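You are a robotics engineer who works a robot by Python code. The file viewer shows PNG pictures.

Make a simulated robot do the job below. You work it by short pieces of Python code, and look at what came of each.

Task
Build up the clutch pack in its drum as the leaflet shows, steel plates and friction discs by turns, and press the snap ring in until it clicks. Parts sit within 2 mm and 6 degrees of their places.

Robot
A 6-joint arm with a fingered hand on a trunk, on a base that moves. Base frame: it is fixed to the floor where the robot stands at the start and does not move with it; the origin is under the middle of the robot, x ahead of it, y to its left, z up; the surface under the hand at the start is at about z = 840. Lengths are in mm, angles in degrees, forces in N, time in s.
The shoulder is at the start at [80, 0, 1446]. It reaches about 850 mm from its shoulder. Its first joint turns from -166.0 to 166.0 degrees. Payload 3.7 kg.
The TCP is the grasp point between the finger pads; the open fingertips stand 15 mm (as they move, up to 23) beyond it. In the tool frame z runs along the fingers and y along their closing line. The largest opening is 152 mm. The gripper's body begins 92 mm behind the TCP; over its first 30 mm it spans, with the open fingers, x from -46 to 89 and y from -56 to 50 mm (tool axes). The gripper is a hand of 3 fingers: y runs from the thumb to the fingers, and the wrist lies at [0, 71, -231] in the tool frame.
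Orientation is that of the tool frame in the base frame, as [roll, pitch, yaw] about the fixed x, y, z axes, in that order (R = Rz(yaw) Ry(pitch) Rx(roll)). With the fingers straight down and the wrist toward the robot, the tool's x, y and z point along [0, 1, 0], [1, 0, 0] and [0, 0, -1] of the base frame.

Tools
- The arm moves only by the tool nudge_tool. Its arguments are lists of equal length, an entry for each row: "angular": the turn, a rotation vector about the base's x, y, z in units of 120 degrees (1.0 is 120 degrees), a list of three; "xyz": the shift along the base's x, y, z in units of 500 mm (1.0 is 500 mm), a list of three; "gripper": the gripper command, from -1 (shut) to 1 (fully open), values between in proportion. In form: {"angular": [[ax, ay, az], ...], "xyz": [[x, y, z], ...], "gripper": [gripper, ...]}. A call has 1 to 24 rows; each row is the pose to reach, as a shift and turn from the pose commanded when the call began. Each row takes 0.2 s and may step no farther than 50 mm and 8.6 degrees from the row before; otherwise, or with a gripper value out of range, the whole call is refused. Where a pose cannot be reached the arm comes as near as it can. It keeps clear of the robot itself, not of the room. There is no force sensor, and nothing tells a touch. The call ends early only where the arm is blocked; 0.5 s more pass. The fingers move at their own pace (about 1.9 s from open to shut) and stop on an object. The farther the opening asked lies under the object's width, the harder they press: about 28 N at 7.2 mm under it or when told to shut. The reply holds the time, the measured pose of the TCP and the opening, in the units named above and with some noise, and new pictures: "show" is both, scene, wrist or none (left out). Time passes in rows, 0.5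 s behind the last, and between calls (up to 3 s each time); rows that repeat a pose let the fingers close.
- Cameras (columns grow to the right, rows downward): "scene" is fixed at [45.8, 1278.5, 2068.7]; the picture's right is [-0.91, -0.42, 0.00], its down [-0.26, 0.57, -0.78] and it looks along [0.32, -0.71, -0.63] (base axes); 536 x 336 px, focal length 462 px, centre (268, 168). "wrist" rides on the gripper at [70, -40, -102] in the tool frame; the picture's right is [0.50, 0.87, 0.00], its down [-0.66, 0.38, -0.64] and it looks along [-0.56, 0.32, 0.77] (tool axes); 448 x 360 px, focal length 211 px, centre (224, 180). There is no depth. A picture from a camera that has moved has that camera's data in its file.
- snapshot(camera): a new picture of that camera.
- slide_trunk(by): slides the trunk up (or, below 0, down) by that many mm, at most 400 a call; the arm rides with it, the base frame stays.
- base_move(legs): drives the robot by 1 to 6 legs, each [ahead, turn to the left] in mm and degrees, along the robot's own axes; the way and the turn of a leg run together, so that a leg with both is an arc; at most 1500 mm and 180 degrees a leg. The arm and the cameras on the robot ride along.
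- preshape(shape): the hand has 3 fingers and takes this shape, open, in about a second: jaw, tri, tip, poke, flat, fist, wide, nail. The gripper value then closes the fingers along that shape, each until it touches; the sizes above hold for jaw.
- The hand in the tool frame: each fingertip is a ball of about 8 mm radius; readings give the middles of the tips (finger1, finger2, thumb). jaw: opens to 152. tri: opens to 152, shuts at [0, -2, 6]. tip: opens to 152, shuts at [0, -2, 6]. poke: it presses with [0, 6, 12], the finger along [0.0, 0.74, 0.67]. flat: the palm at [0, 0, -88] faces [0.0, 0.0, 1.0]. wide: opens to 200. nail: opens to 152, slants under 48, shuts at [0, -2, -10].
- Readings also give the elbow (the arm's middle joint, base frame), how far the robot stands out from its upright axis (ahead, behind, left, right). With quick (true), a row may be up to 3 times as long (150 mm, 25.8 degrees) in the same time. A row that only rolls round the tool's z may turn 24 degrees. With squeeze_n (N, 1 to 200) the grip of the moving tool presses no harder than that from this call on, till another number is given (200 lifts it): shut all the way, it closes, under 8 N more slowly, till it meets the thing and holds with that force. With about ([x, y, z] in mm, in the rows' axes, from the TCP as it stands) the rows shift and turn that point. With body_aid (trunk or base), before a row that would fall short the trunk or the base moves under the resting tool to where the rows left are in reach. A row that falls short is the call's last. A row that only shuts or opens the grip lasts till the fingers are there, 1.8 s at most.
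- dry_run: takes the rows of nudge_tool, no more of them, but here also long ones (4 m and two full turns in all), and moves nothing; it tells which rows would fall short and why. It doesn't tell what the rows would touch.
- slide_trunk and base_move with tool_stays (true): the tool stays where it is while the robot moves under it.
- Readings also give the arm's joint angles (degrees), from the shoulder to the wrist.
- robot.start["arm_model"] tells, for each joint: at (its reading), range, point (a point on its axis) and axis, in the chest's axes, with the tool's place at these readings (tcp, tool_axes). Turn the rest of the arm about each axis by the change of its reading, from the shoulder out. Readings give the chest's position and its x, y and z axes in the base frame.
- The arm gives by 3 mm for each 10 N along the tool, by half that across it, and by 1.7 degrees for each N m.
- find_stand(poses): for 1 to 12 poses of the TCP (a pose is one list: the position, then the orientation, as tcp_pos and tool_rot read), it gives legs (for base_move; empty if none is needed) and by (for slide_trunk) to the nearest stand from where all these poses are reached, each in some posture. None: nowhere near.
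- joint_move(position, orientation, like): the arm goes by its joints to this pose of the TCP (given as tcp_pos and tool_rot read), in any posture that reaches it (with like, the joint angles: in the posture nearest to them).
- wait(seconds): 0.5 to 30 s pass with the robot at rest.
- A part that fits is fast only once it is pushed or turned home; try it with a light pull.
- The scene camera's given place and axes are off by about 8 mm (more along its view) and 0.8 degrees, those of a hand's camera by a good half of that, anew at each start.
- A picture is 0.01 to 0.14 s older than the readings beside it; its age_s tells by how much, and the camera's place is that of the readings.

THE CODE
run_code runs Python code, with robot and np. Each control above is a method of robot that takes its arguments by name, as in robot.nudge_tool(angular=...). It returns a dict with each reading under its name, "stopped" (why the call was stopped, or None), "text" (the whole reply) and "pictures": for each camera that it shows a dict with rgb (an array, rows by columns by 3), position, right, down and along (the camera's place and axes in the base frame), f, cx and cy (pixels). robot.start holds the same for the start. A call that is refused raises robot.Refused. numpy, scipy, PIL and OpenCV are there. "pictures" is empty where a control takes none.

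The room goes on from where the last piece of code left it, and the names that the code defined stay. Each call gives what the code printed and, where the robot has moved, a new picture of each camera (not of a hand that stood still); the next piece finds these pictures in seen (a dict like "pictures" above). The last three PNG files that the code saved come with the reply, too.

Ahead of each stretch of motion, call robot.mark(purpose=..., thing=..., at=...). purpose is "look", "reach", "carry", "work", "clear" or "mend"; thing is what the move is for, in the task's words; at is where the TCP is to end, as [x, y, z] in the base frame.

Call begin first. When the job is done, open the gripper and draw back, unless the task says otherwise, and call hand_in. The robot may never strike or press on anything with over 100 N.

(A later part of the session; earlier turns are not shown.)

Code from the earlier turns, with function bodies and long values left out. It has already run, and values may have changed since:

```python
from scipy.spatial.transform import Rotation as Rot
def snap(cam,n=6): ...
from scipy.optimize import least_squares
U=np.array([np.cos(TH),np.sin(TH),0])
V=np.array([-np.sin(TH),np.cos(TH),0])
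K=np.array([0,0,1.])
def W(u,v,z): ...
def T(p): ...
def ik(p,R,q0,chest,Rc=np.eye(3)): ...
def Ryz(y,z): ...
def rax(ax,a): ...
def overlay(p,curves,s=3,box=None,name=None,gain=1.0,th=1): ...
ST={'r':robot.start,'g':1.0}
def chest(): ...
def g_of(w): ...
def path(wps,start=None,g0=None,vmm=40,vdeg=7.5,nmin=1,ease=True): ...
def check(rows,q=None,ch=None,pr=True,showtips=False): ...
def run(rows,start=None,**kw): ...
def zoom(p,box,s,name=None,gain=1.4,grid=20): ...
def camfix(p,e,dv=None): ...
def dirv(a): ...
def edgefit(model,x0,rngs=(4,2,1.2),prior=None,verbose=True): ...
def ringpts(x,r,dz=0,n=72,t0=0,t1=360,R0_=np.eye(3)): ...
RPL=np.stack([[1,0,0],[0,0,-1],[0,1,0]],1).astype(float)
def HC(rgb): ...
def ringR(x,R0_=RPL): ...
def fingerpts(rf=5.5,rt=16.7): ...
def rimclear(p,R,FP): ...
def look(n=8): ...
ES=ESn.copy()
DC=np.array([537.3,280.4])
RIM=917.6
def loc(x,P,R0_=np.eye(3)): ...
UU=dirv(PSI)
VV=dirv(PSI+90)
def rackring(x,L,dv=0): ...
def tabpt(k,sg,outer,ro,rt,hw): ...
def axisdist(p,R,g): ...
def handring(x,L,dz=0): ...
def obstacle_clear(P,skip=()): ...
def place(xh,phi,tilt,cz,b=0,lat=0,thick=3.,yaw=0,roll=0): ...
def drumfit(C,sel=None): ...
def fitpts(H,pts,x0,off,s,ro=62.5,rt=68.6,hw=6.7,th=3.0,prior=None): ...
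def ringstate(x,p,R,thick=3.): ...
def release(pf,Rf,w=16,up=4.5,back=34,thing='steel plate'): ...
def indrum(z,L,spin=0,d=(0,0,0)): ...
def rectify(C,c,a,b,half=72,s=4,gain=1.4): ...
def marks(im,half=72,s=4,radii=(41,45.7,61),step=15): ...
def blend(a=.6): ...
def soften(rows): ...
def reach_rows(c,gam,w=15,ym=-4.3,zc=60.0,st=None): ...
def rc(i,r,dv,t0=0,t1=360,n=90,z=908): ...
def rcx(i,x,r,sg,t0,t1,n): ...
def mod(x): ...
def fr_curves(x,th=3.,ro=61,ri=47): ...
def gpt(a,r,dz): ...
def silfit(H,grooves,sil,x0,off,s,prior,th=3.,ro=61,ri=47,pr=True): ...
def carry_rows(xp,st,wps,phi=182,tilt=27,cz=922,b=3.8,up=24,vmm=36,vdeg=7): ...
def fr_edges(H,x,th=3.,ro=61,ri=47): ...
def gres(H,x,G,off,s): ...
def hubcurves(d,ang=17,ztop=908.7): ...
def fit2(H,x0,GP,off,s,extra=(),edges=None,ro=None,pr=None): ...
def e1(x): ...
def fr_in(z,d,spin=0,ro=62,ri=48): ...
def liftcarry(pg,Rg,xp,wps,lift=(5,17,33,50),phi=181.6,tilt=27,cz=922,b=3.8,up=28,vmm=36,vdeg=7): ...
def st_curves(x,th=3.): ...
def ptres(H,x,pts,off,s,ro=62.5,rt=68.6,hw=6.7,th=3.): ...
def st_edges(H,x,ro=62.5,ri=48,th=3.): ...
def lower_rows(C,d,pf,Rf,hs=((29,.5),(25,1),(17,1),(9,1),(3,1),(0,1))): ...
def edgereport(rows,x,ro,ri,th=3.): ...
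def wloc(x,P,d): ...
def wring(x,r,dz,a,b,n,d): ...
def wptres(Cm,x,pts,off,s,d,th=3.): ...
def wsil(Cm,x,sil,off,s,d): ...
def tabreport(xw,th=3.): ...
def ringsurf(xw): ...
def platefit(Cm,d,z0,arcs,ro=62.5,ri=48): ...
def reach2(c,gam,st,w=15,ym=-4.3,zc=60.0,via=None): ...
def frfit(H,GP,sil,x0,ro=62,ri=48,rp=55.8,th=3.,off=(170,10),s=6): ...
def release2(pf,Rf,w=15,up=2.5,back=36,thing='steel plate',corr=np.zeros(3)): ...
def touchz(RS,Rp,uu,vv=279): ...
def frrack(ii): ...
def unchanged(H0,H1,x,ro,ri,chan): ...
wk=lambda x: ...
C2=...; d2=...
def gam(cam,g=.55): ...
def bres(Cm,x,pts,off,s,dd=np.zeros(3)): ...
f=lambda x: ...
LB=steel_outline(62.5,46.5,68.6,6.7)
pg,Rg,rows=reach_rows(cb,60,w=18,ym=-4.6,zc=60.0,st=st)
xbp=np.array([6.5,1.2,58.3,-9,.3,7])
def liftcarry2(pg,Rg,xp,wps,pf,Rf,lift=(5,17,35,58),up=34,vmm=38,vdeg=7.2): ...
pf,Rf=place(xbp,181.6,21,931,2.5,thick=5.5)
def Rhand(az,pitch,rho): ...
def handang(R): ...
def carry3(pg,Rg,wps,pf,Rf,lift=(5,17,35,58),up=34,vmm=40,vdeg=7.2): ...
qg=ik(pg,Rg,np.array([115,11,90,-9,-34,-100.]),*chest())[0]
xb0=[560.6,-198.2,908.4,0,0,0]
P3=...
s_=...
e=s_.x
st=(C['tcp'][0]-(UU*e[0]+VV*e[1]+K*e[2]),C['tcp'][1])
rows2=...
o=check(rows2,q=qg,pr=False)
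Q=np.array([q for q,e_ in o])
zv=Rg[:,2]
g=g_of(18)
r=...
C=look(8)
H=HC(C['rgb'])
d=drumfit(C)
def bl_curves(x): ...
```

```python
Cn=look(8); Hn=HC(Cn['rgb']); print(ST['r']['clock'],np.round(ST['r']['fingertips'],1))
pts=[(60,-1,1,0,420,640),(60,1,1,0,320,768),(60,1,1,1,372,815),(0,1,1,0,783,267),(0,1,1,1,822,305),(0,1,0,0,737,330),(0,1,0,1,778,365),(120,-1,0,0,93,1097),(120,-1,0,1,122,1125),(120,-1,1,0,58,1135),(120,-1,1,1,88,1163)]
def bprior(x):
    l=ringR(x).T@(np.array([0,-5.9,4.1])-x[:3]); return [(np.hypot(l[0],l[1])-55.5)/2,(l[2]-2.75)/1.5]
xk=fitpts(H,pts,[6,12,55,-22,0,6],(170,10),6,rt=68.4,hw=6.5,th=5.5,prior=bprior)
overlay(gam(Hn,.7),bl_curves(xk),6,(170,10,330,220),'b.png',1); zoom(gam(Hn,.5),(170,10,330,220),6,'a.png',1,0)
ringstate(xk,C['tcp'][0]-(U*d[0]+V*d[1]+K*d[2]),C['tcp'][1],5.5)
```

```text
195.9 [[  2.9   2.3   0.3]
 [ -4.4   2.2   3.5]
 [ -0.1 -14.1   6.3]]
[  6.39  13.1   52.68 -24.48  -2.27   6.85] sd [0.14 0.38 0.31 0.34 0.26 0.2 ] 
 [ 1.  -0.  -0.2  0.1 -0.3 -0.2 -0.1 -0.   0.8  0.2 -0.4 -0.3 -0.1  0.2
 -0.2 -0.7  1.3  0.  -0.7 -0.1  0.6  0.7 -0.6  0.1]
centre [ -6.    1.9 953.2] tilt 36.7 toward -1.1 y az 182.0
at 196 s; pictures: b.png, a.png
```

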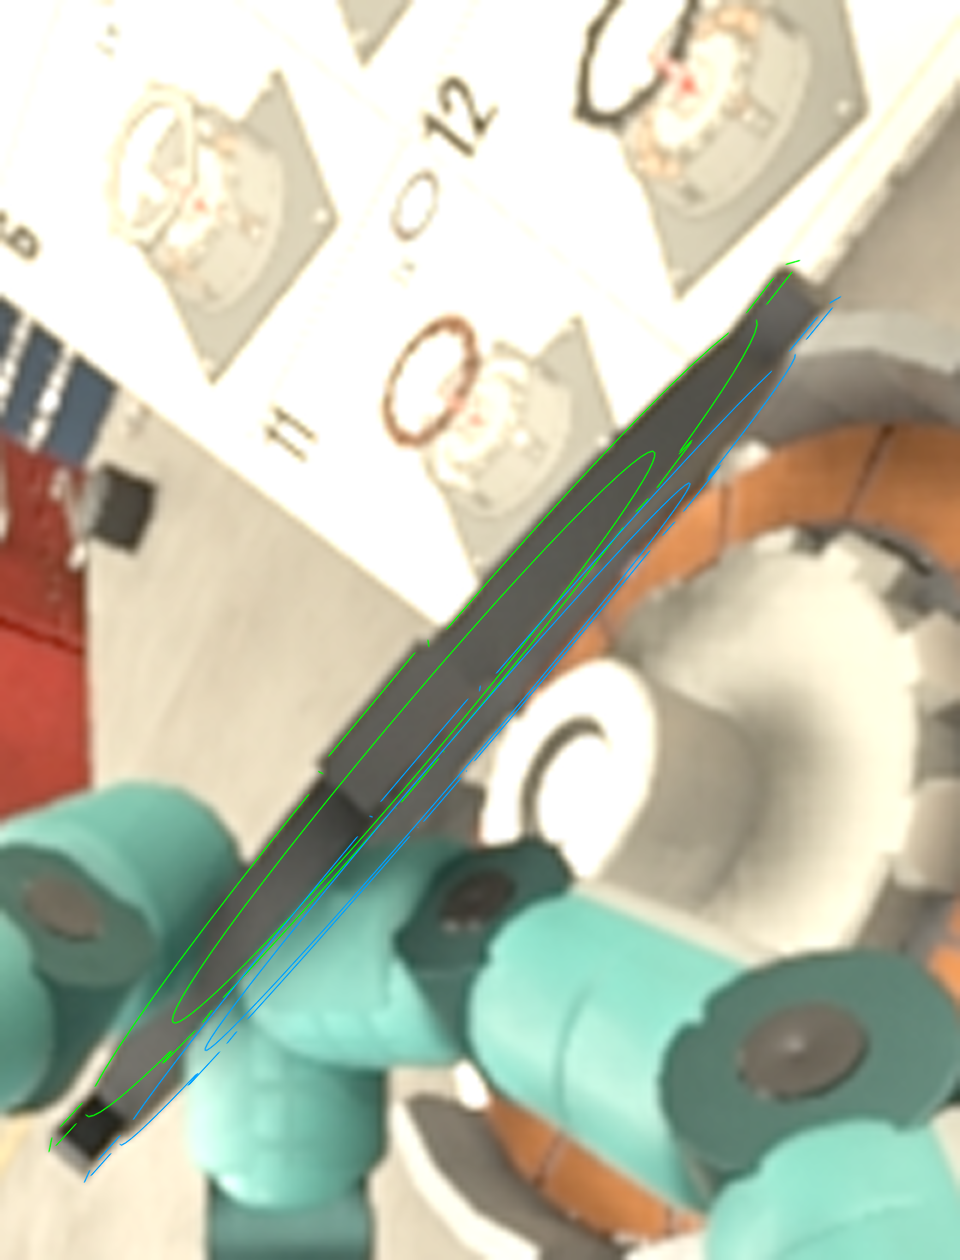

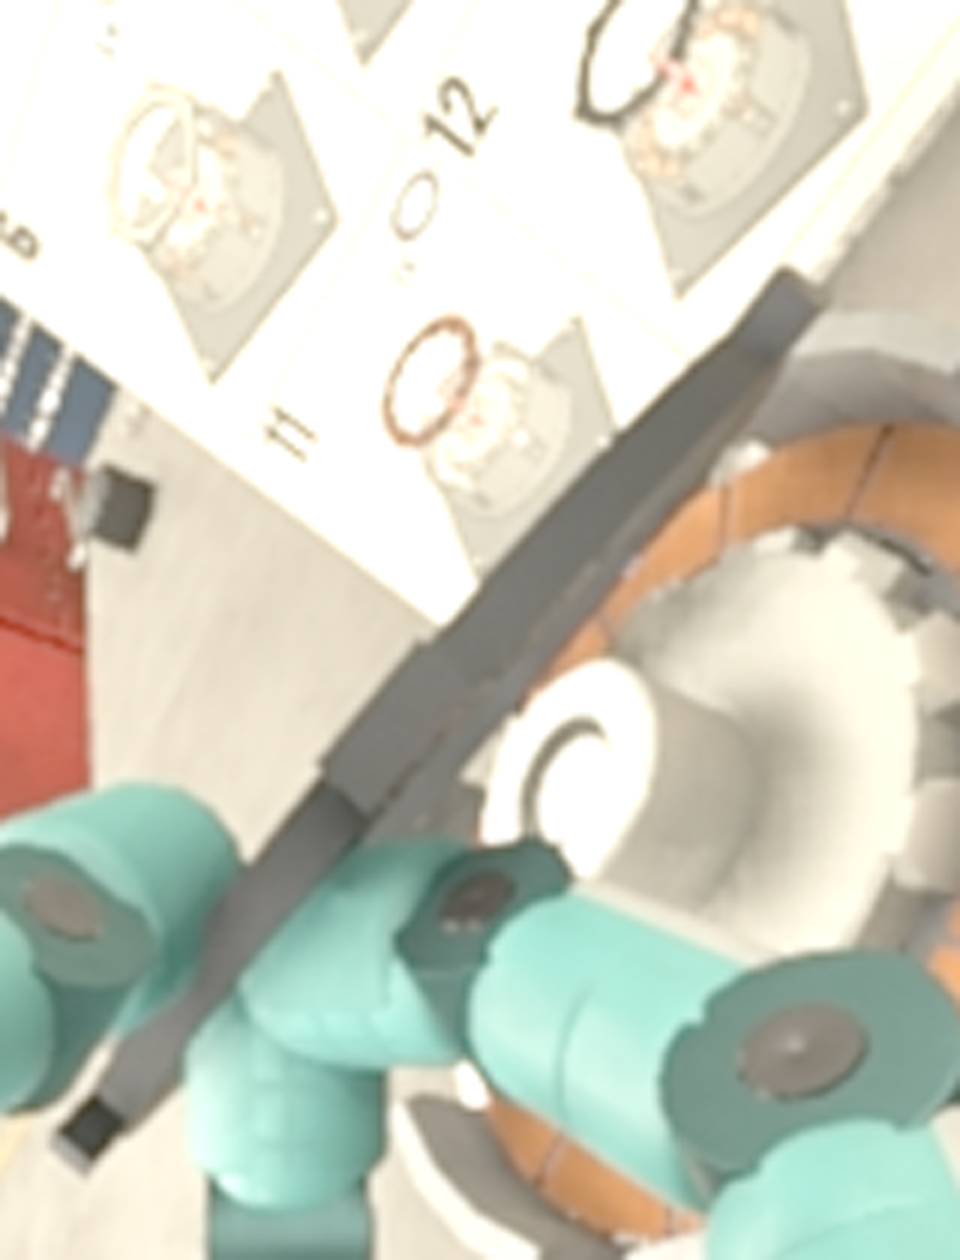

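```python
def rollx(x,da,P=np.array([0,-5.9,4.1])):
    """ring pose after it has rolled da degrees nose-up about the pinch"""
    Q=rax(np.array([1.,0,0]),da); Rn=Q@ringR(x); return np.r_[P+Q@(np.array(x[:3])-P),Rot.from_matrix(RPL.T@Rn).as_rotvec(degrees=True)]
print(rollx(xk,5).round(1))
FB=fingerpts(4,14); st=(C['tcp'][0]-(U*d[0]+V*d[1]+K*d[2]),C['tcp'][1]); print(T(st[0]).round(1),handang(st[1]))
rows=[]
for th_,b_,cz_,da in ((35.3,0,952,0),(33.7,5,946,0),(32,6,938.3,0),(28,4.8,934.2,2),(24.5,3.6,930.8,4),(23,3.0,929.4,5)):
    xx=rollx(xk,da); p_,R_=place(xx,181.6,th_,cz_,b_,thick=5.5); rows.append((p_,R_,-1))
    X=T(p_+ringpts(xx,62.5,5.5,R0_=RPL)@R_.T); i=X[:,2].argmin()
    print(T(p_).round(1),handang(R_),'low corner r',np.hypot(*(X[i,:2]-DC)).round(1),X[i,2].round(1),'finger',round(rimclear(p_,R_,FB),1),'open',round(rimclear(p_-R_[:,1]*4.5,R_,fingerpts(13,17)),1),'wrist',T(p_+R_@[0,71,-231]).round(0))
for q,e_ in check(rows,pr=False): print(q.round(0),round(e_,1))
```

```text
[  6.4   8.8  54.1 -19.5  -2.6   6.7]
[483.8 280.8 979.3] [ 8.5 11.9 87.7]
[489.2 279.  977. ] [ 8.8 10.8 89.4] low corner r 49.4 913.6 finger 35.7 open 37.7 wrist [252. 243. 950.]
[493.5 279.2 969.7] [ 8.8  9.2 89.6] low corner r 55.5 909.0 finger 27.3 open 29.3 wrist [257. 243. 936.]
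[493.9 279.2 960.5] [ 8.8  7.5 89.8] low corner r 57.5 902.8 finger 17.7 open 19.6 wrist [258. 243. 920.]
[491.  279.1 953. ] [ 8.7  5.5 90.3] low corner r 58.7 902.4 finger 9.9 open 11.8 wrist [257. 243. 905.]
[488.6 279.  946.6] [ 8.7  4.  90.8] low corner r 59.3 902.4 finger 3.2 open 6.3 wrist [256. 243. 892.]
[487.5 278.9 944. ] [ 8.6  3.5 90.9] low corner r 59.5 902.4 finger 0.5 open 3.6 wrist [255. 243. 887.]
[  44.   -1.   80. -149.  -47.  -35.] 0.0
[  44.    1.   75. -152.  -51.  -32.] 0.0
[  44.    2.   70. -155.  -56.  -29.] 0.0
[  44.    4.   64. -157.  -61.  -27.] 0.0
[  44.    5.   60. -158.  -65.  -25.] 0.0
[  44.    5.   58. -159.  -67.  -25.] 0.0
at 196 s; pictures: none, as the robot has not moved
```

```python
rows=[]
for th_,b_,cz_,da in ((35.3,0,952,0),(33.7,5,946,0),(32,6,938.5,0),(28,4.8,934.4,3),(25.3,3.8,931.8,5.3),(24.5,3.4,931,6)):
    xx=rollx(xk,da); p_,R_=place(xx,181.6,th_,cz_,b_,thick=5.5); rows.append((p_,R_,-1))
pf,Rf=rows[-1][:2]; print(T(pf),handang(Rf),rimclear(pf,Rf,FB))
robot.mark(purpose='carry',thing='black end plate',at=pf.tolist()); r=run(rows,start=st)
C1=look(8); H1=HC(C1['rgb']); d1=drumfit(C1); p1=C1['tcp'][0]-(U*d1[0]+V*d1[1]+K*d1[2]); print(d1.round(2),T(p1-pf).round(1),np.round(r['fingertips'],1)); ringstate(xx,p1,C1['tcp'][1],5.5)
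overlay(gam(H1,.7),bl_curves(xx),6,(170,10,370,220),'b.png',1); zoom(gam(H1,.7),(170,10,370,220),6,'a.png',1,0);
```

```text
[488.19570352 278.94940226 947.00958648] [ 8.6  6.  90.8] 4.510697346028564
t 197.5 stopped None uvz [481.9 276.9 950.1] rot [-94.7, -0.8, -103.3] w 7.2 q [44.3, 3.2, 0.0, 63.7, -158.0, -62.5, -25.9] chest [1.0, 5.5, 1373.2]
[-0.81 -0.86 -1.6 ] [-5.2 -1.1  4.6] [[  2.9   2.3   0.3]
 [ -3.    1.6   1.6]
 [ -0.6 -12.6   7.7]]
centre [-1.500e+00 -7.000e-01  9.369e+02] tilt 23.2 toward 1.6 y az 181.9
at 198 s; pictures: scene, wrist, b.png, a.png
```

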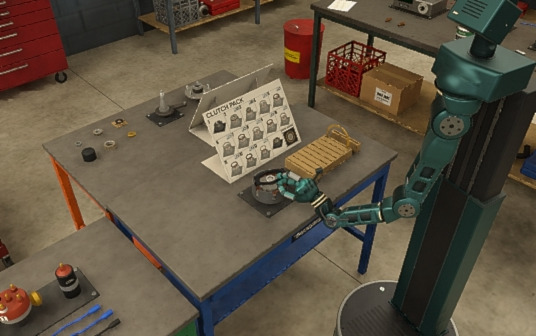

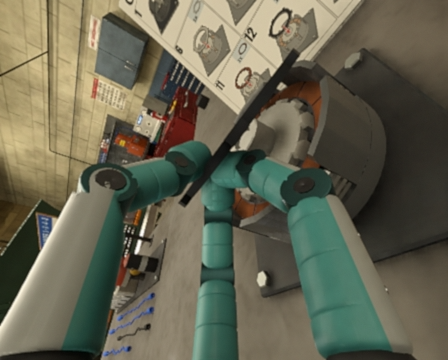

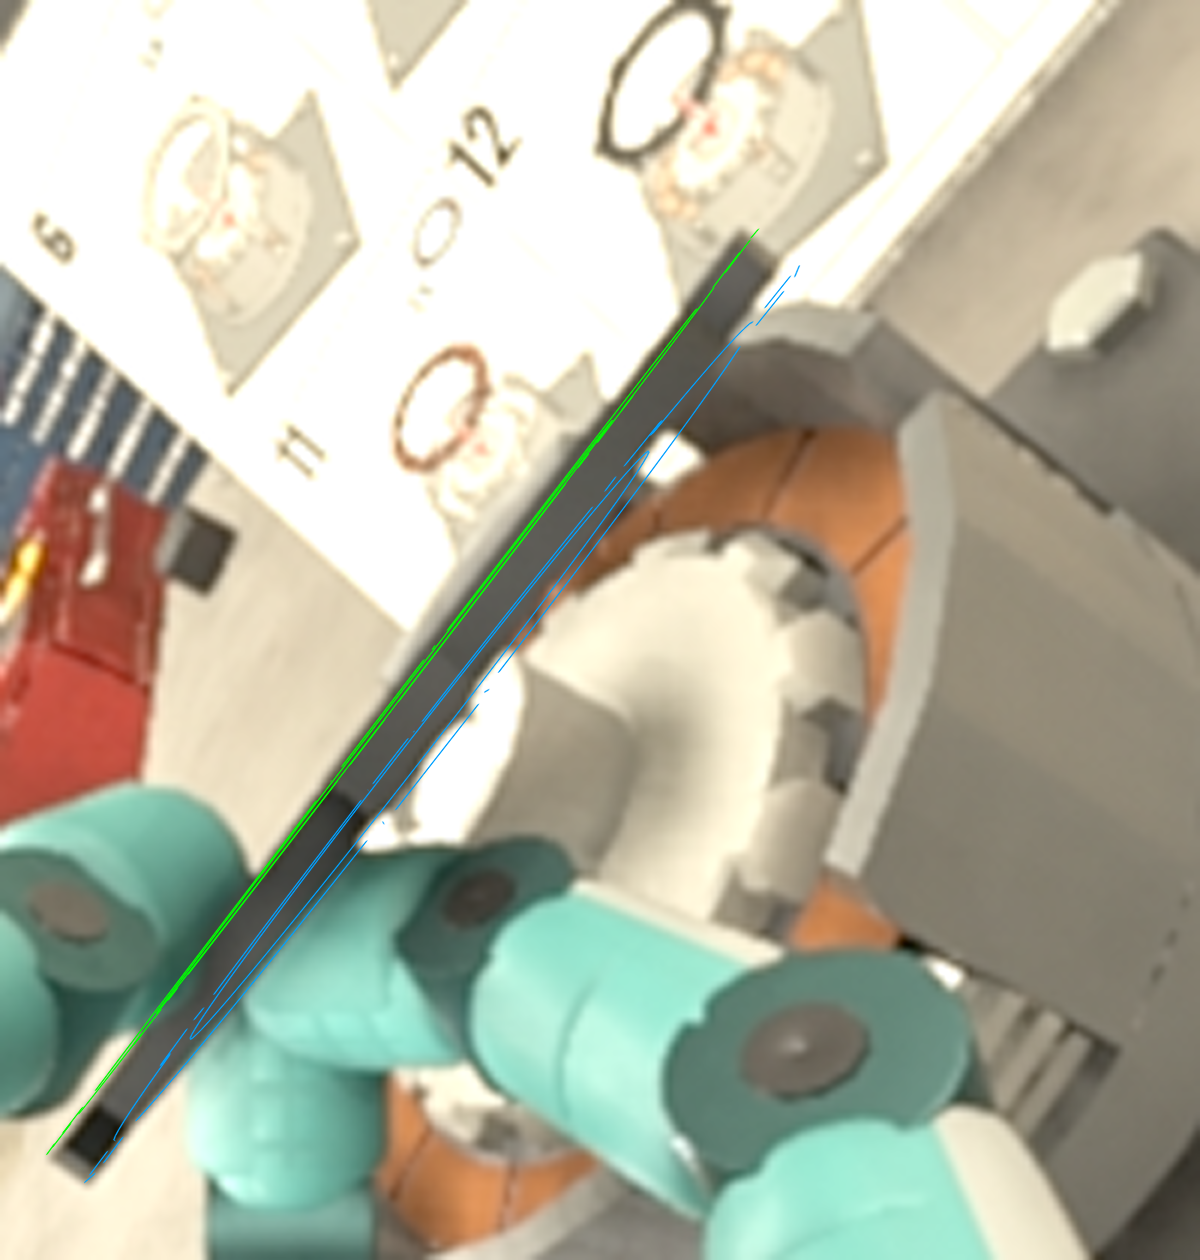

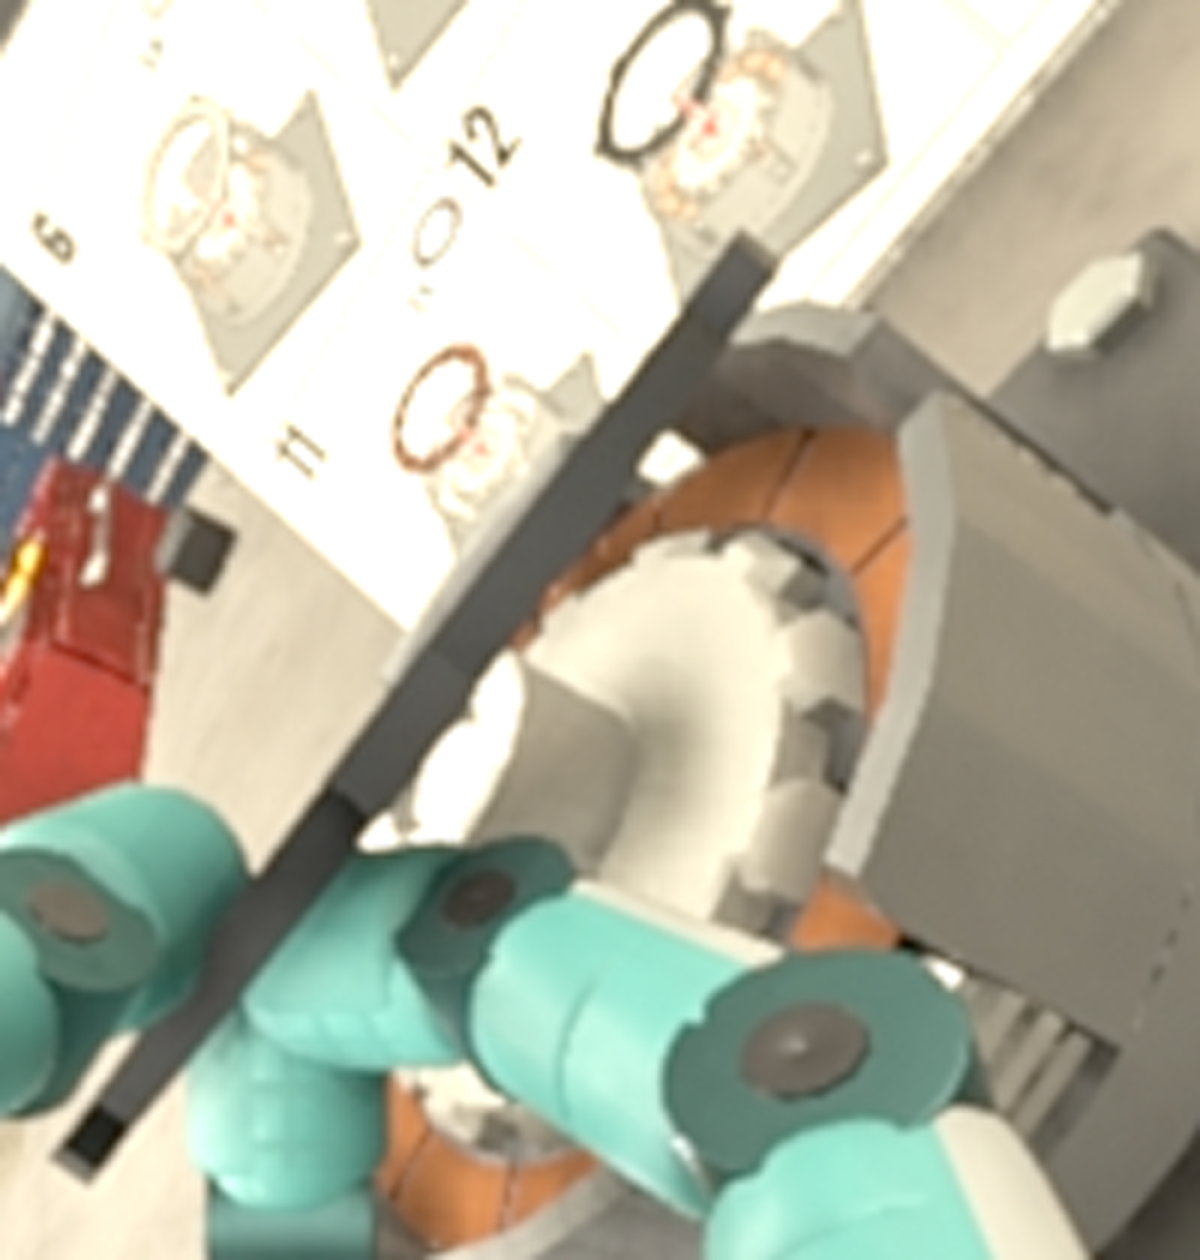

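```python
pts=[(60,-1,1,0,425,650),(60,-1,1,1,470,688),(60,1,1,0,330,785),(60,1,1,1,372,820),(0,1,1,0,745,230),(0,1,1,1,782,262),(0,1,0,0,697,297),(0,1,0,1,733,333),(120,-1,0,0,97,1105),(120,-1,0,1,125,1130),(120,-1,1,0,65,1140),(120,-1,1,1,97,1168)]
xk1=fitpts(H1,pts,xx,(170,10),6,rt=68.4,hw=6.5,th=5.5,prior=bprior); ringstate(xk1,p1,C1['tcp'][1],5.5)
def tabs_now(x,p,R,th=5.5,ks=(240,300)):
    for k in ks:
        for sg in (-1,1):
            o=[]
            for dz in (0,th):
                X=T(p+R@loc(x,tabpt(k,sg,1,62.5,68.4,6.5)+K*dz,RPL))-[DC[0],DC[1],0]; az=np.degrees(np.arctan2(X[1],X[0])); sa=round((az-31.6)/60)*60+31.6; rr=np.hypot(X[0],X[1])
                o.append([float(v) for v in np.round([rr,rr*np.sin(np.radians(az-sa)),X[2]],1)])
            print(k,sg,'slot',round(sa%360),'r,off,z top',o[0],'bottom',o[1])
tabs_now(xk1,p1,C1['tcp'][1])
def slotlines(d,az,hws,zs,r=70.2):
    c=W(DC[0]+d[0],DC[1]+d[1],d[2]); e=dirv(az); s=np.cross(K,e)
    return [np.array([c+e*np.sqrt(r*r-h*h)+s*sg*h+K*z for h,z in zip(hws,zs)]) for sg in (-1,1)]
cv=slotlines(d2,211.6,(9.4,9.4),(917.6,876))+[(l,(255,0,255)) for l in slotlines(d2,211.6,(7.5,7.5),(917.6,876))]+[(l,(0,255,255)) for l in slotlines(d2,271.6,(9.4,7.5,7.5),(917.6,910,876))+slotlines(d2,331.6,(9.4,7.5,7.5),(917.6,910,876))]
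overlay(C2,cv,10,(230,35,340,170),'a.png',1.6); zoom(C2,(230,35,340,170),10,'b.png',1.6,0)
S=camfix(snap('scene',10),ES); zoom(S,(240,155,310,215),14,'c.png',1.5,0);
```

```text
[  6.73   8.1   54.69 -18.72  -1.45   7.46] sd [0.23 0.53 0.47 0.54 0.35 0.31] 
 [-0.7 -0.5  1.   0.5 -1.6 -0.6  0.5  0.6 -0.9  0.2  0.5  1.3 -0.6 -0.4
  0.7 -0.2 -0.3 -1.4  1.7 -0.7 -0.7  0.3  0.8  0.5 -0.5  0.1]
centre [ -1.1  -1.1 936.7] tilt 23.3 toward 4.2 y az 180.8
240 -1 slot 32 r,off,z top [64.1, 7.3, 916.2] bottom [62.3, 8.3, 911.2]
240 1 slot 32 r,off,z top [63.4, -5.5, 913.9] bottom [61.4, -4.5, 908.8]
300 -1 slot 332 r,off,z top [64.7, 2.3, 915.1] bottom [62.9, 1.2, 910.1]
300 1 slot 332 r,off,z top [65.9, -10.4, 917.9] bottom [64.3, -11.5, 912.9]
at 198 s; pictures: a.png, b.png, c.png
```

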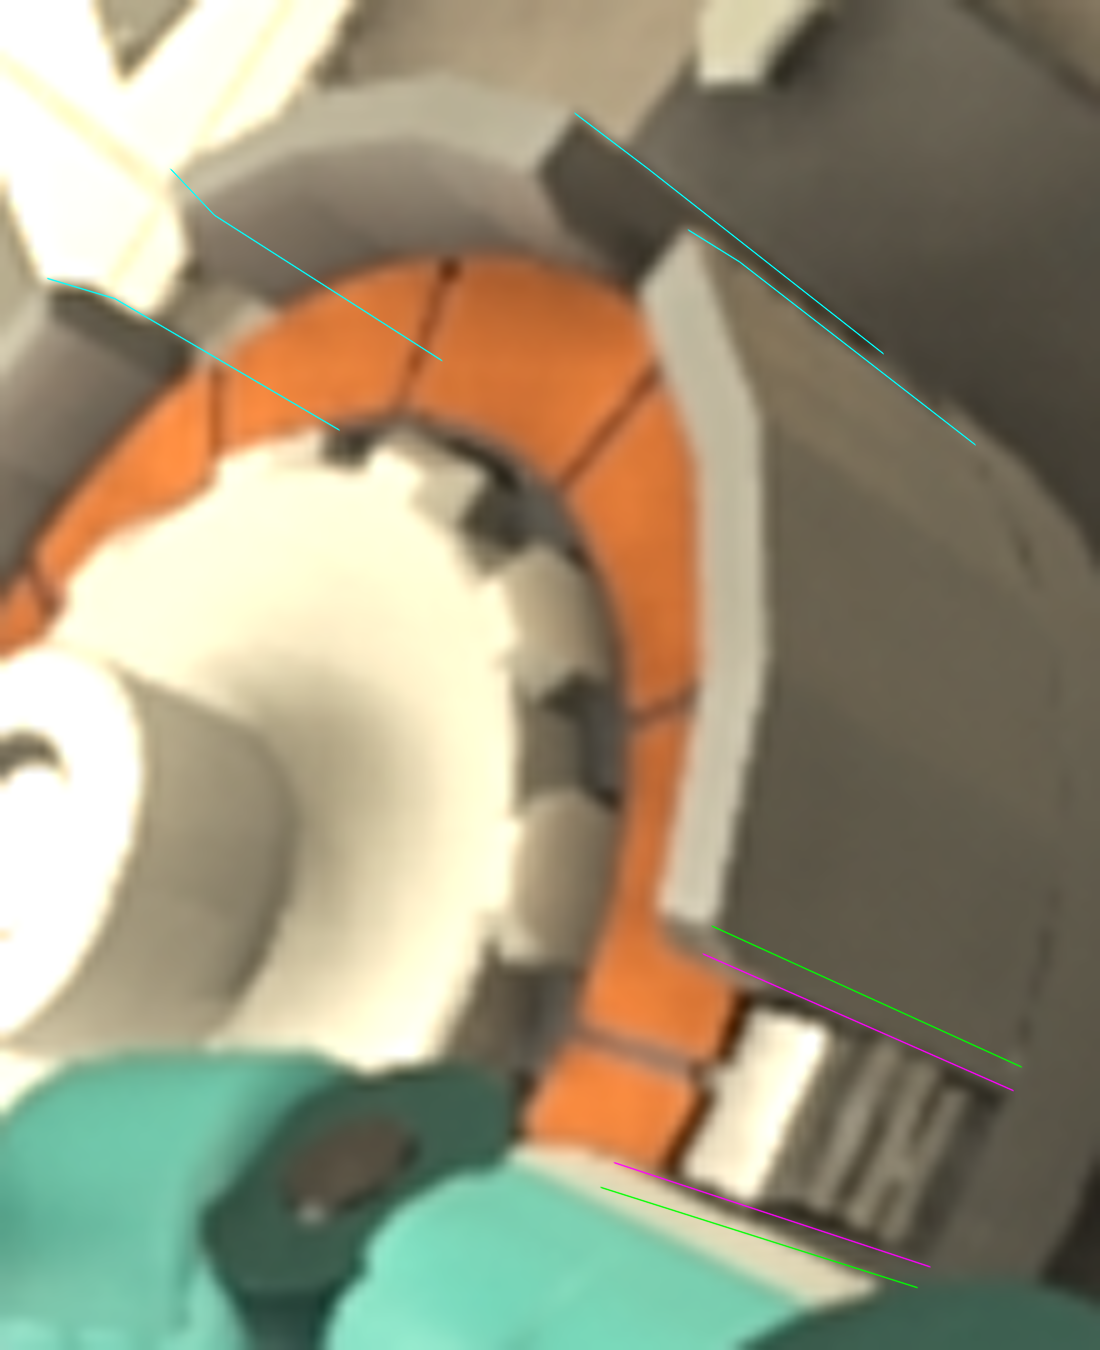

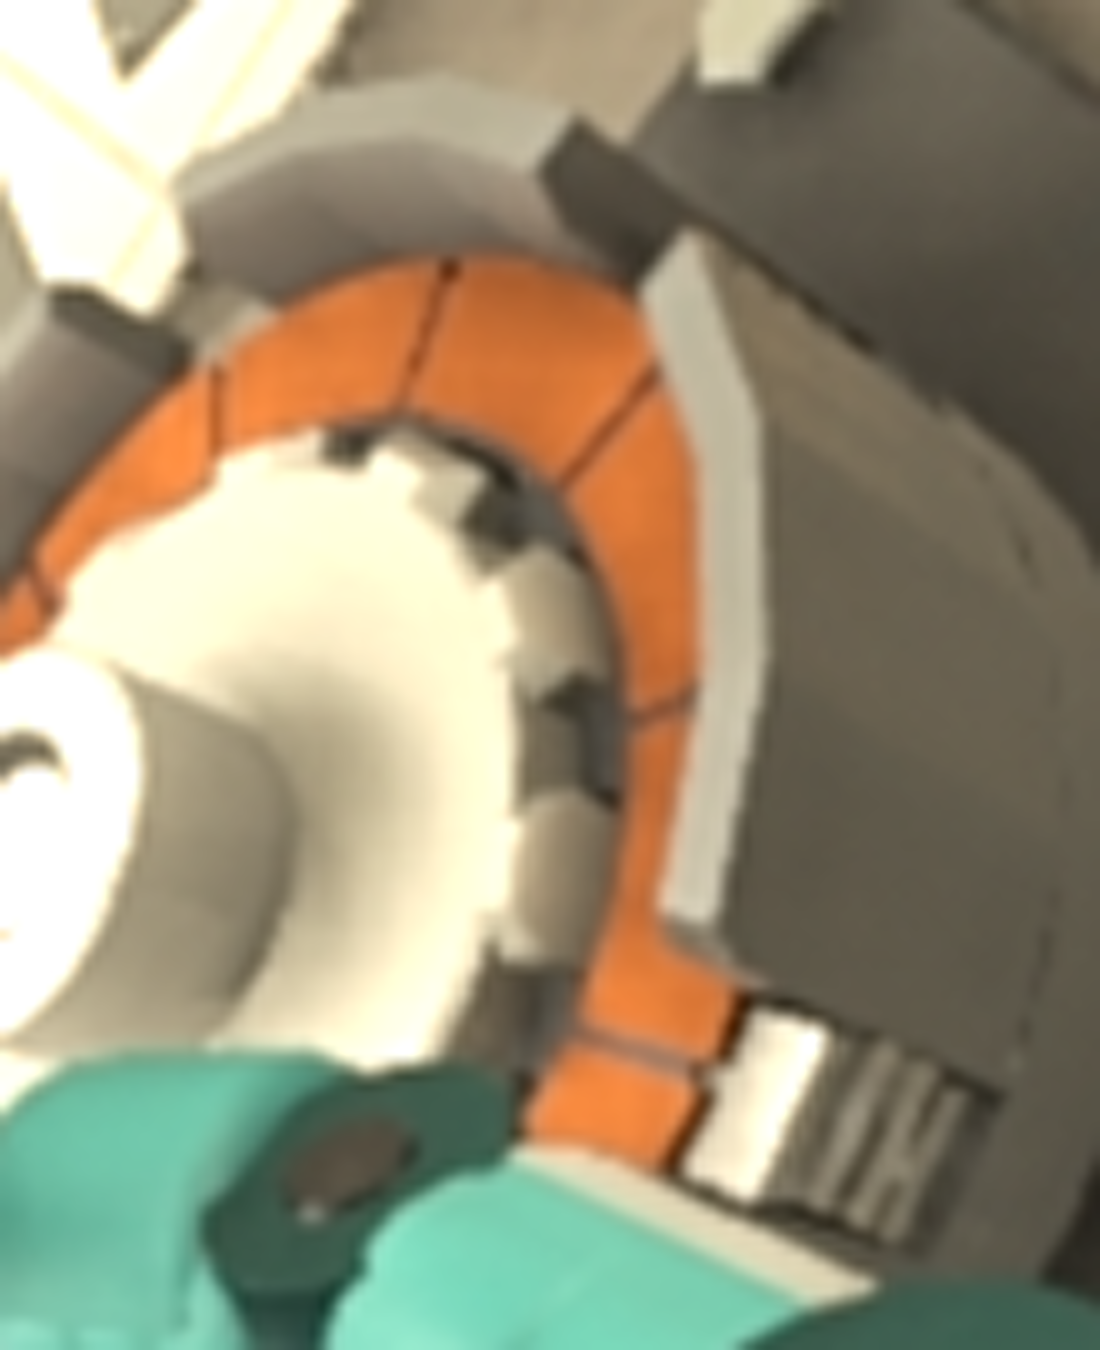

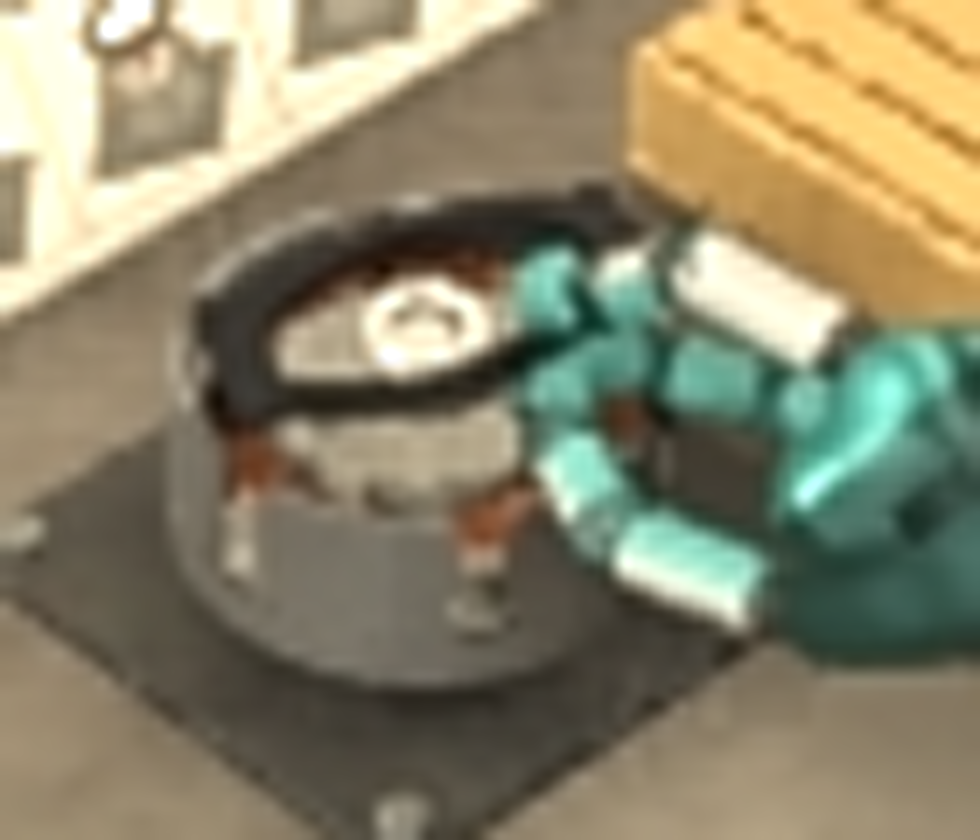

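```python
a0=handang(ST['cmd'][1])
rows=[(W(*p),Rhand(a0[0]+.5*s,pt,a0[2]-.8*s),-1) for p,pt,s in (((483,279,953),5.5,0),((482.5,279.3,961),4.5,.5),((483,279.5,970),3.2,1),((483.5,279.5,974),2.8,1))]
print([q.round(0) for q,e_ in check(rows,pr=False)])
robot.mark(purpose='mend',thing='black end plate',at=rows[-1][0].tolist()); r=run(rows,start=ST['cmd'])
C=look(8); H=HC(C['rgb']); d=drumfit(C); print(d.round(2),np.round(r['fingertips'],1))
overlay(gam(H,.7),bl_curves(xk),6,(170,10,370,220),'b.png',1); zoom(gam(H,.7),(170,10,370,220),6,'a.png',1,0);
```

```text
[array([  44.,    3.,   65., -156.,  -61.,  -28.]), array([  44.,    3.,   67., -157.,  -61.,  -27.]), array([  44.,    2.,   68., -157.,  -61.,  -27.]), array([  44.,    2.,   68., -158.,  -61.,  -27.])]
t 198.6 stopped None uvz [482.9 277.7 973.6] rot [-92.4, -0.2, -103.2] w 7.3 q [44.3, 1.9, 0.0, 68.9, -158.1, -61.3, -26.6] chest [4.3, 5.0, 1373.6]
[ 0.52  0.15 -1.04] [[  2.9   2.3   0.3]
 [ -3.    1.6   1.6]
 [ -0.6 -12.6   7.7]]
at 199 s; pictures: scene, wrist, b.png, a.png
```

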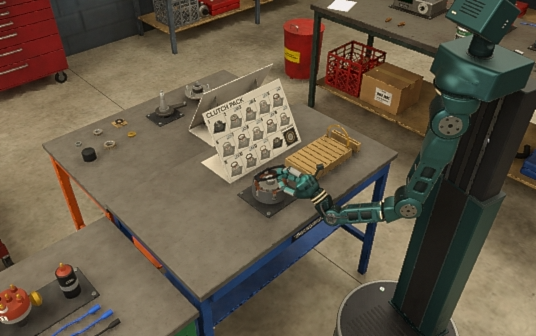

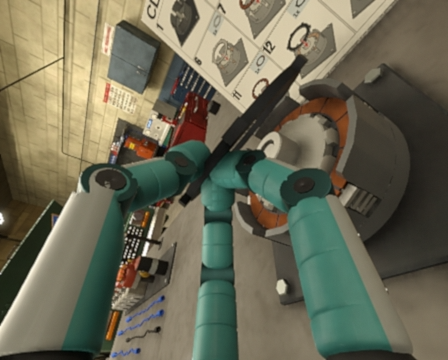

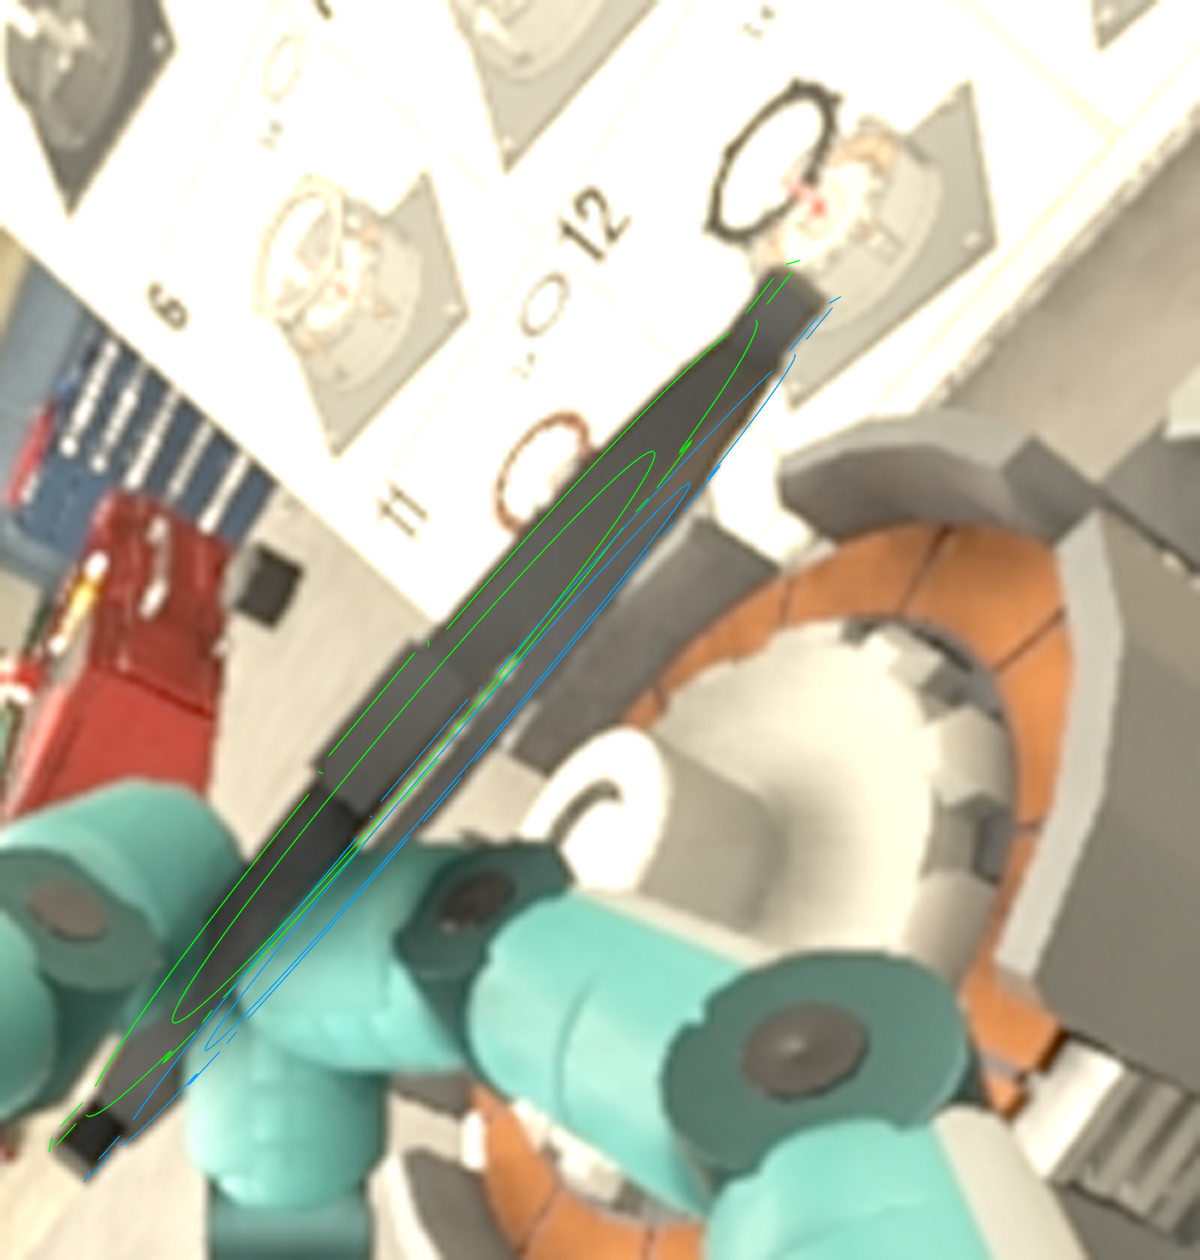

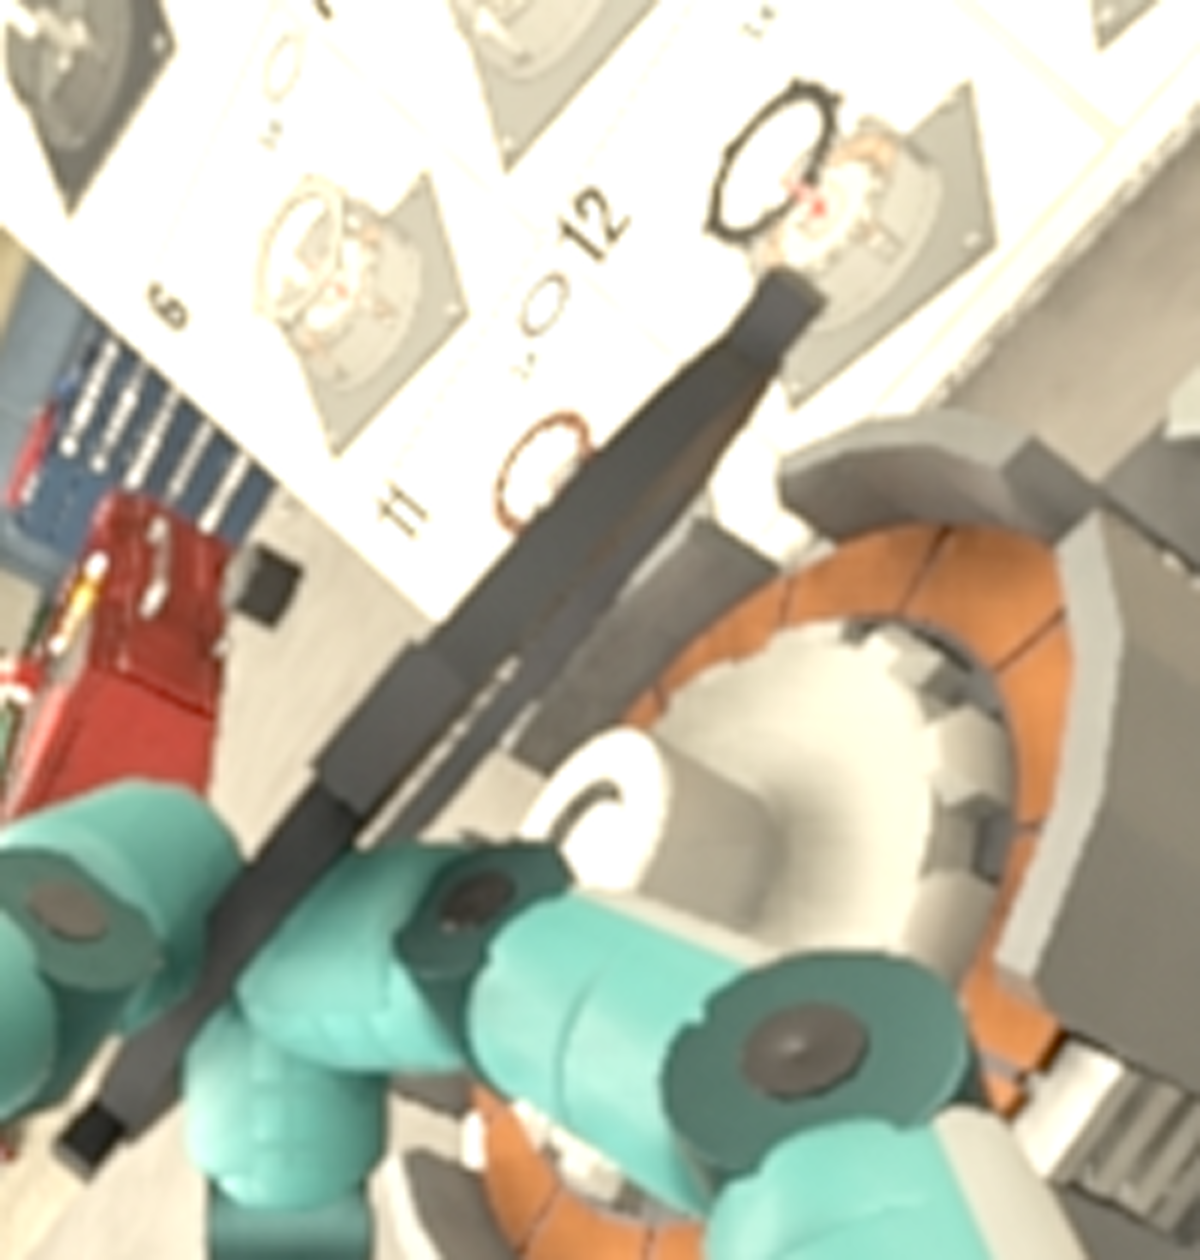

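```python
pts=[(60,-1,1,0,416,641),(60,-1,1,1,468,688),(60,1,1,0,315,770),(60,1,1,1,367,816),(0,1,1,0,783,266),(0,1,1,1,826,300),(0,1,0,0,733,332),(0,1,0,1,776,368),(120,-1,0,0,93,1101),(120,-1,0,1,123,1129),(120,-1,1,0,59,1138),(120,-1,1,1,89,1166)]
xk=fitpts(H,pts,xk,(170,10),6,rt=68.4,hw=6.4,th=5.5,prior=bprior)
def bl_edges(x):
    P=lambda r,dz,a,b,n: ringpts(x,r,dz,n,a,b,R0_=RPL)
    return [(H,P(62.5,0,9,50,20)),(H,P(62.5,5.5,-50,-10,15)),(H,P(62.5,5.5,-110,-70,15))]
xk=edgefit(bl_edges,xk,rngs=(1.5,1),prior=lambda x:np.r_[ptres(H,x,pts,(170,10),6,rt=68.4,hw=6.4,th=5.5)/.4,bprior(x)])
overlay(gam(H,.7),bl_curves(xk),6,(170,10,370,220),'b.png',1)
p0=C['tcp'][0]-(U*d[0]+V*d[1]+K*d[2]); ringstate(xk,p0,C['tcp'][1],5.5); tabs_now(xk,p0,C['tcp'][1]); print(T(p0).round(1),handang(C['tcp'][1]),d,drumfit(C,sel=(210,270,330)))
def plate_pts(th,ro=62.5,ri=47,rt=68.4,hw=6.4):
    P=[gpt(a,r_,dz) for a in range(0,360,2) for r_ in (ro,ri) for dz in (0,th)]
    for k in range(0,360,60):
        e=gpt(k,1,0); s=np.cross(K,e)
        P+=[e*r_+s*sg*hw+K*dz for r_ in (63,65,rt) for sg in (-1,1) for dz in (0,th/2,th)]
    return np.array(P)
def drumgap(Xw,floor):
    """least gap (mm, <0 = overlap) of points to wall, hub, pack"""
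    X=T(Xw)-[DC[0],DC[1],0]; rr=np.hypot(X[:,0],X[:,1]); z=X[:,2]; az=np.degrees(np.arctan2(X[:,1],X[:,0])); off=np.abs(rr*np.sin(np.radians((az-1.6)%60-30)))
    f=np.clip((z-913.5)/4.1,0,1); wall=np.max([63.7+1.8*f-rr,7.2+2.2*f-off,z-RIM],0)
    offh=np.abs(rr*np.sin(np.radians((az-2)%30-15))); hub=np.max([rr-(45.7-2*np.clip((z-904.5)/4.2,0,1)),z-908.7,np.minimum(offh-5.5,rr-41.5)],0)
    i=wall.argmin(); return dict(wall=round(float(wall[i]),1),at=round(az[i]%360),hub=round(float(hub.min()),1),pack=round(float((z-floor).min()),1))
PB=plate_pts(5.5)
for th_ in (27,24,21,18):
    for cz_ in (948,943,940,937,934,931,928,925):
        o=[]
        for b_ in (1,2,3,4,5,6,7):
            p_,R_=place(xk,181.6,th_,cz_,b_,thick=5.5); g_=drumgap(p_+loc(xk,PB,RPL)@R_.T,902.4); o.append(min(g_['wall'],g_['hub'],g_['pack']))
        if -2.5<max(o)<3: print(th_,cz_,'tcp z',round(p_[2],1),o)
```

```text
[  6.33  13.63  52.18 -25.19  -1.69   7.01] sd [0.16 0.35 0.3  0.31 0.23 0.19] 
 [ 0.3  0.2  0.5  0.1 -0.4 -0.1 -0.5 -0.2 -0.3  0.2 -0.1  0.9  0.1 -0.5
  0.1 -0.3 -0.1 -0.8  1.1 -0.  -0.9 -0.   0.4  0.8 -0.7  0.1]
fit [  5.42  13.66  52.97 -25.07  -1.27   6.41] sd [0.15 0.17 0.36 0.06 0.13 0.25] n [20, 16, 16] mad 0.19
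centre [ -2.8   0.  955.9] tilt 27.5 toward 3.8 y az 182.2
240 -1 slot 32 r,off,z top [62.4, 11.4, 932.1] bottom [60.4, 12.6, 927.2]
240 1 slot 32 r,off,z top [60.9, -1.3, 929.2] bottom [58.6, -0.1, 924.3]
300 -1 slot 332 r,off,z top [61.0, 3.1, 929.8] bottom [58.8, 1.7, 924.9]
300 1 slot 332 r,off,z top [62.5, -9.5, 932.9] bottom [60.6, -10.9, 928.1]
[483.2 277.7 974.3] [ 9.   2.5 90.2] [ 0.51680443  0.14696985 -1.03699605] [ 0.40400656  0.13966002 -0.98088165]
27 948 tcp z 965.9 [2.5, 2.5, 2.5, 2.5, 2.5, 2.5, 2.8]
27 943 tcp z 960.9 [0.8, 0.0, -0.5, -0.0, 0.5, 1.0, 1.2]
27 940 tcp z 957.9 [-0.4, -0.7, -1.4, -0.9, -0.4, 0.1, 0.0]
27 937 tcp z 954.9 [-0.9, -1.3, -1.4, -0.9, -0.4, 0.1, -0.6]
27 934 tcp z 951.9 [-1.1, -1.3, -1.4, -0.9, -0.4, -0.0, -0.6]
27 931 tcp z 948.9 [-2.2, -2.2, -2.2, -2.2, -2.2, -2.2, -2.2]
24 943 tcp z 958.2 [0.8, 1.0, 1.5, 2.0, 2.4, 1.9, 1.4]
24 940 tcp z 955.2 [-0.5, -0.5, -0.0, 0.5, 1.0, 0.9, 0.1]
24 937 tcp z 952.2 [-1.0, -1.2, -0.7, -0.2, 0.3, -0.3, -1.3]
24 934 tcp z 949.2 [-1.1, -1.2, -0.7, -0.2, 0.1, -0.8, -1.7]
24 931 tcp z 946.2 [-1.1, -1.2, -0.7, -0.2, -0.3, -0.9, -1.7]
24 928 tcp z 943.2 [-2.3, -2.3, -2.3, -2.3, -2.3, -2.3, -2.3]
21 943 tcp z 955.4 [2.8, 2.8, 2.8, 2.8, 2.8, 2.0, 1.1]
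21 940 tcp z 952.4 [1.0, 1.5, 2.0, 2.2, 1.7, 1.0, 0.0]
21 937 tcp z 949.4 [-0.6, -0.1, 0.4, 0.9, 0.8, -0.0, -0.8]
21 934 tcp z 946.4 [-1.1, -0.6, -0.1, 0.4, -0.3, -1.3, -2.3]
21 931 tcp z 943.4 [-1.1, -0.6, -0.1, 0.1, -0.8, -1.7, -2.7]
21 928 tcp z 940.4 [-1.1, -0.6, -0.1, -0.2, -1.0, -1.8, -2.7]
21 925 tcp z 937.4 [-2.4, -2.4, -2.4, -2.4, -2.4, -2.4, -2.7]
18 940 tcp z 949.6 [2.5, 2.5, 2.7, 2.7, 1.8, 0.9, 0.5]
18 937 tcp z 946.6 [1.4, 1.9, 2.1, 1.6, 0.8, -0.2, -1.2]
18 934 tcp z 943.6 [-0.2, 0.3, 0.8, 0.7, -0.0, -1.0, -1.9]
18 931 tcp z 940.6 [-0.5, 0.0, 0.5, -0.2, -1.2, -2.2, -3.2]
18 928 tcp z 937.6 [-0.5, 0.0, 0.2, -0.7, -1.6, -2.6, -3.6]
18 925 tcp z 934.6 [-0.5, 0.0, 0.0, -0.7, -1.6, -2.6, -3.6]
at 199 s; pictures: b.png
```

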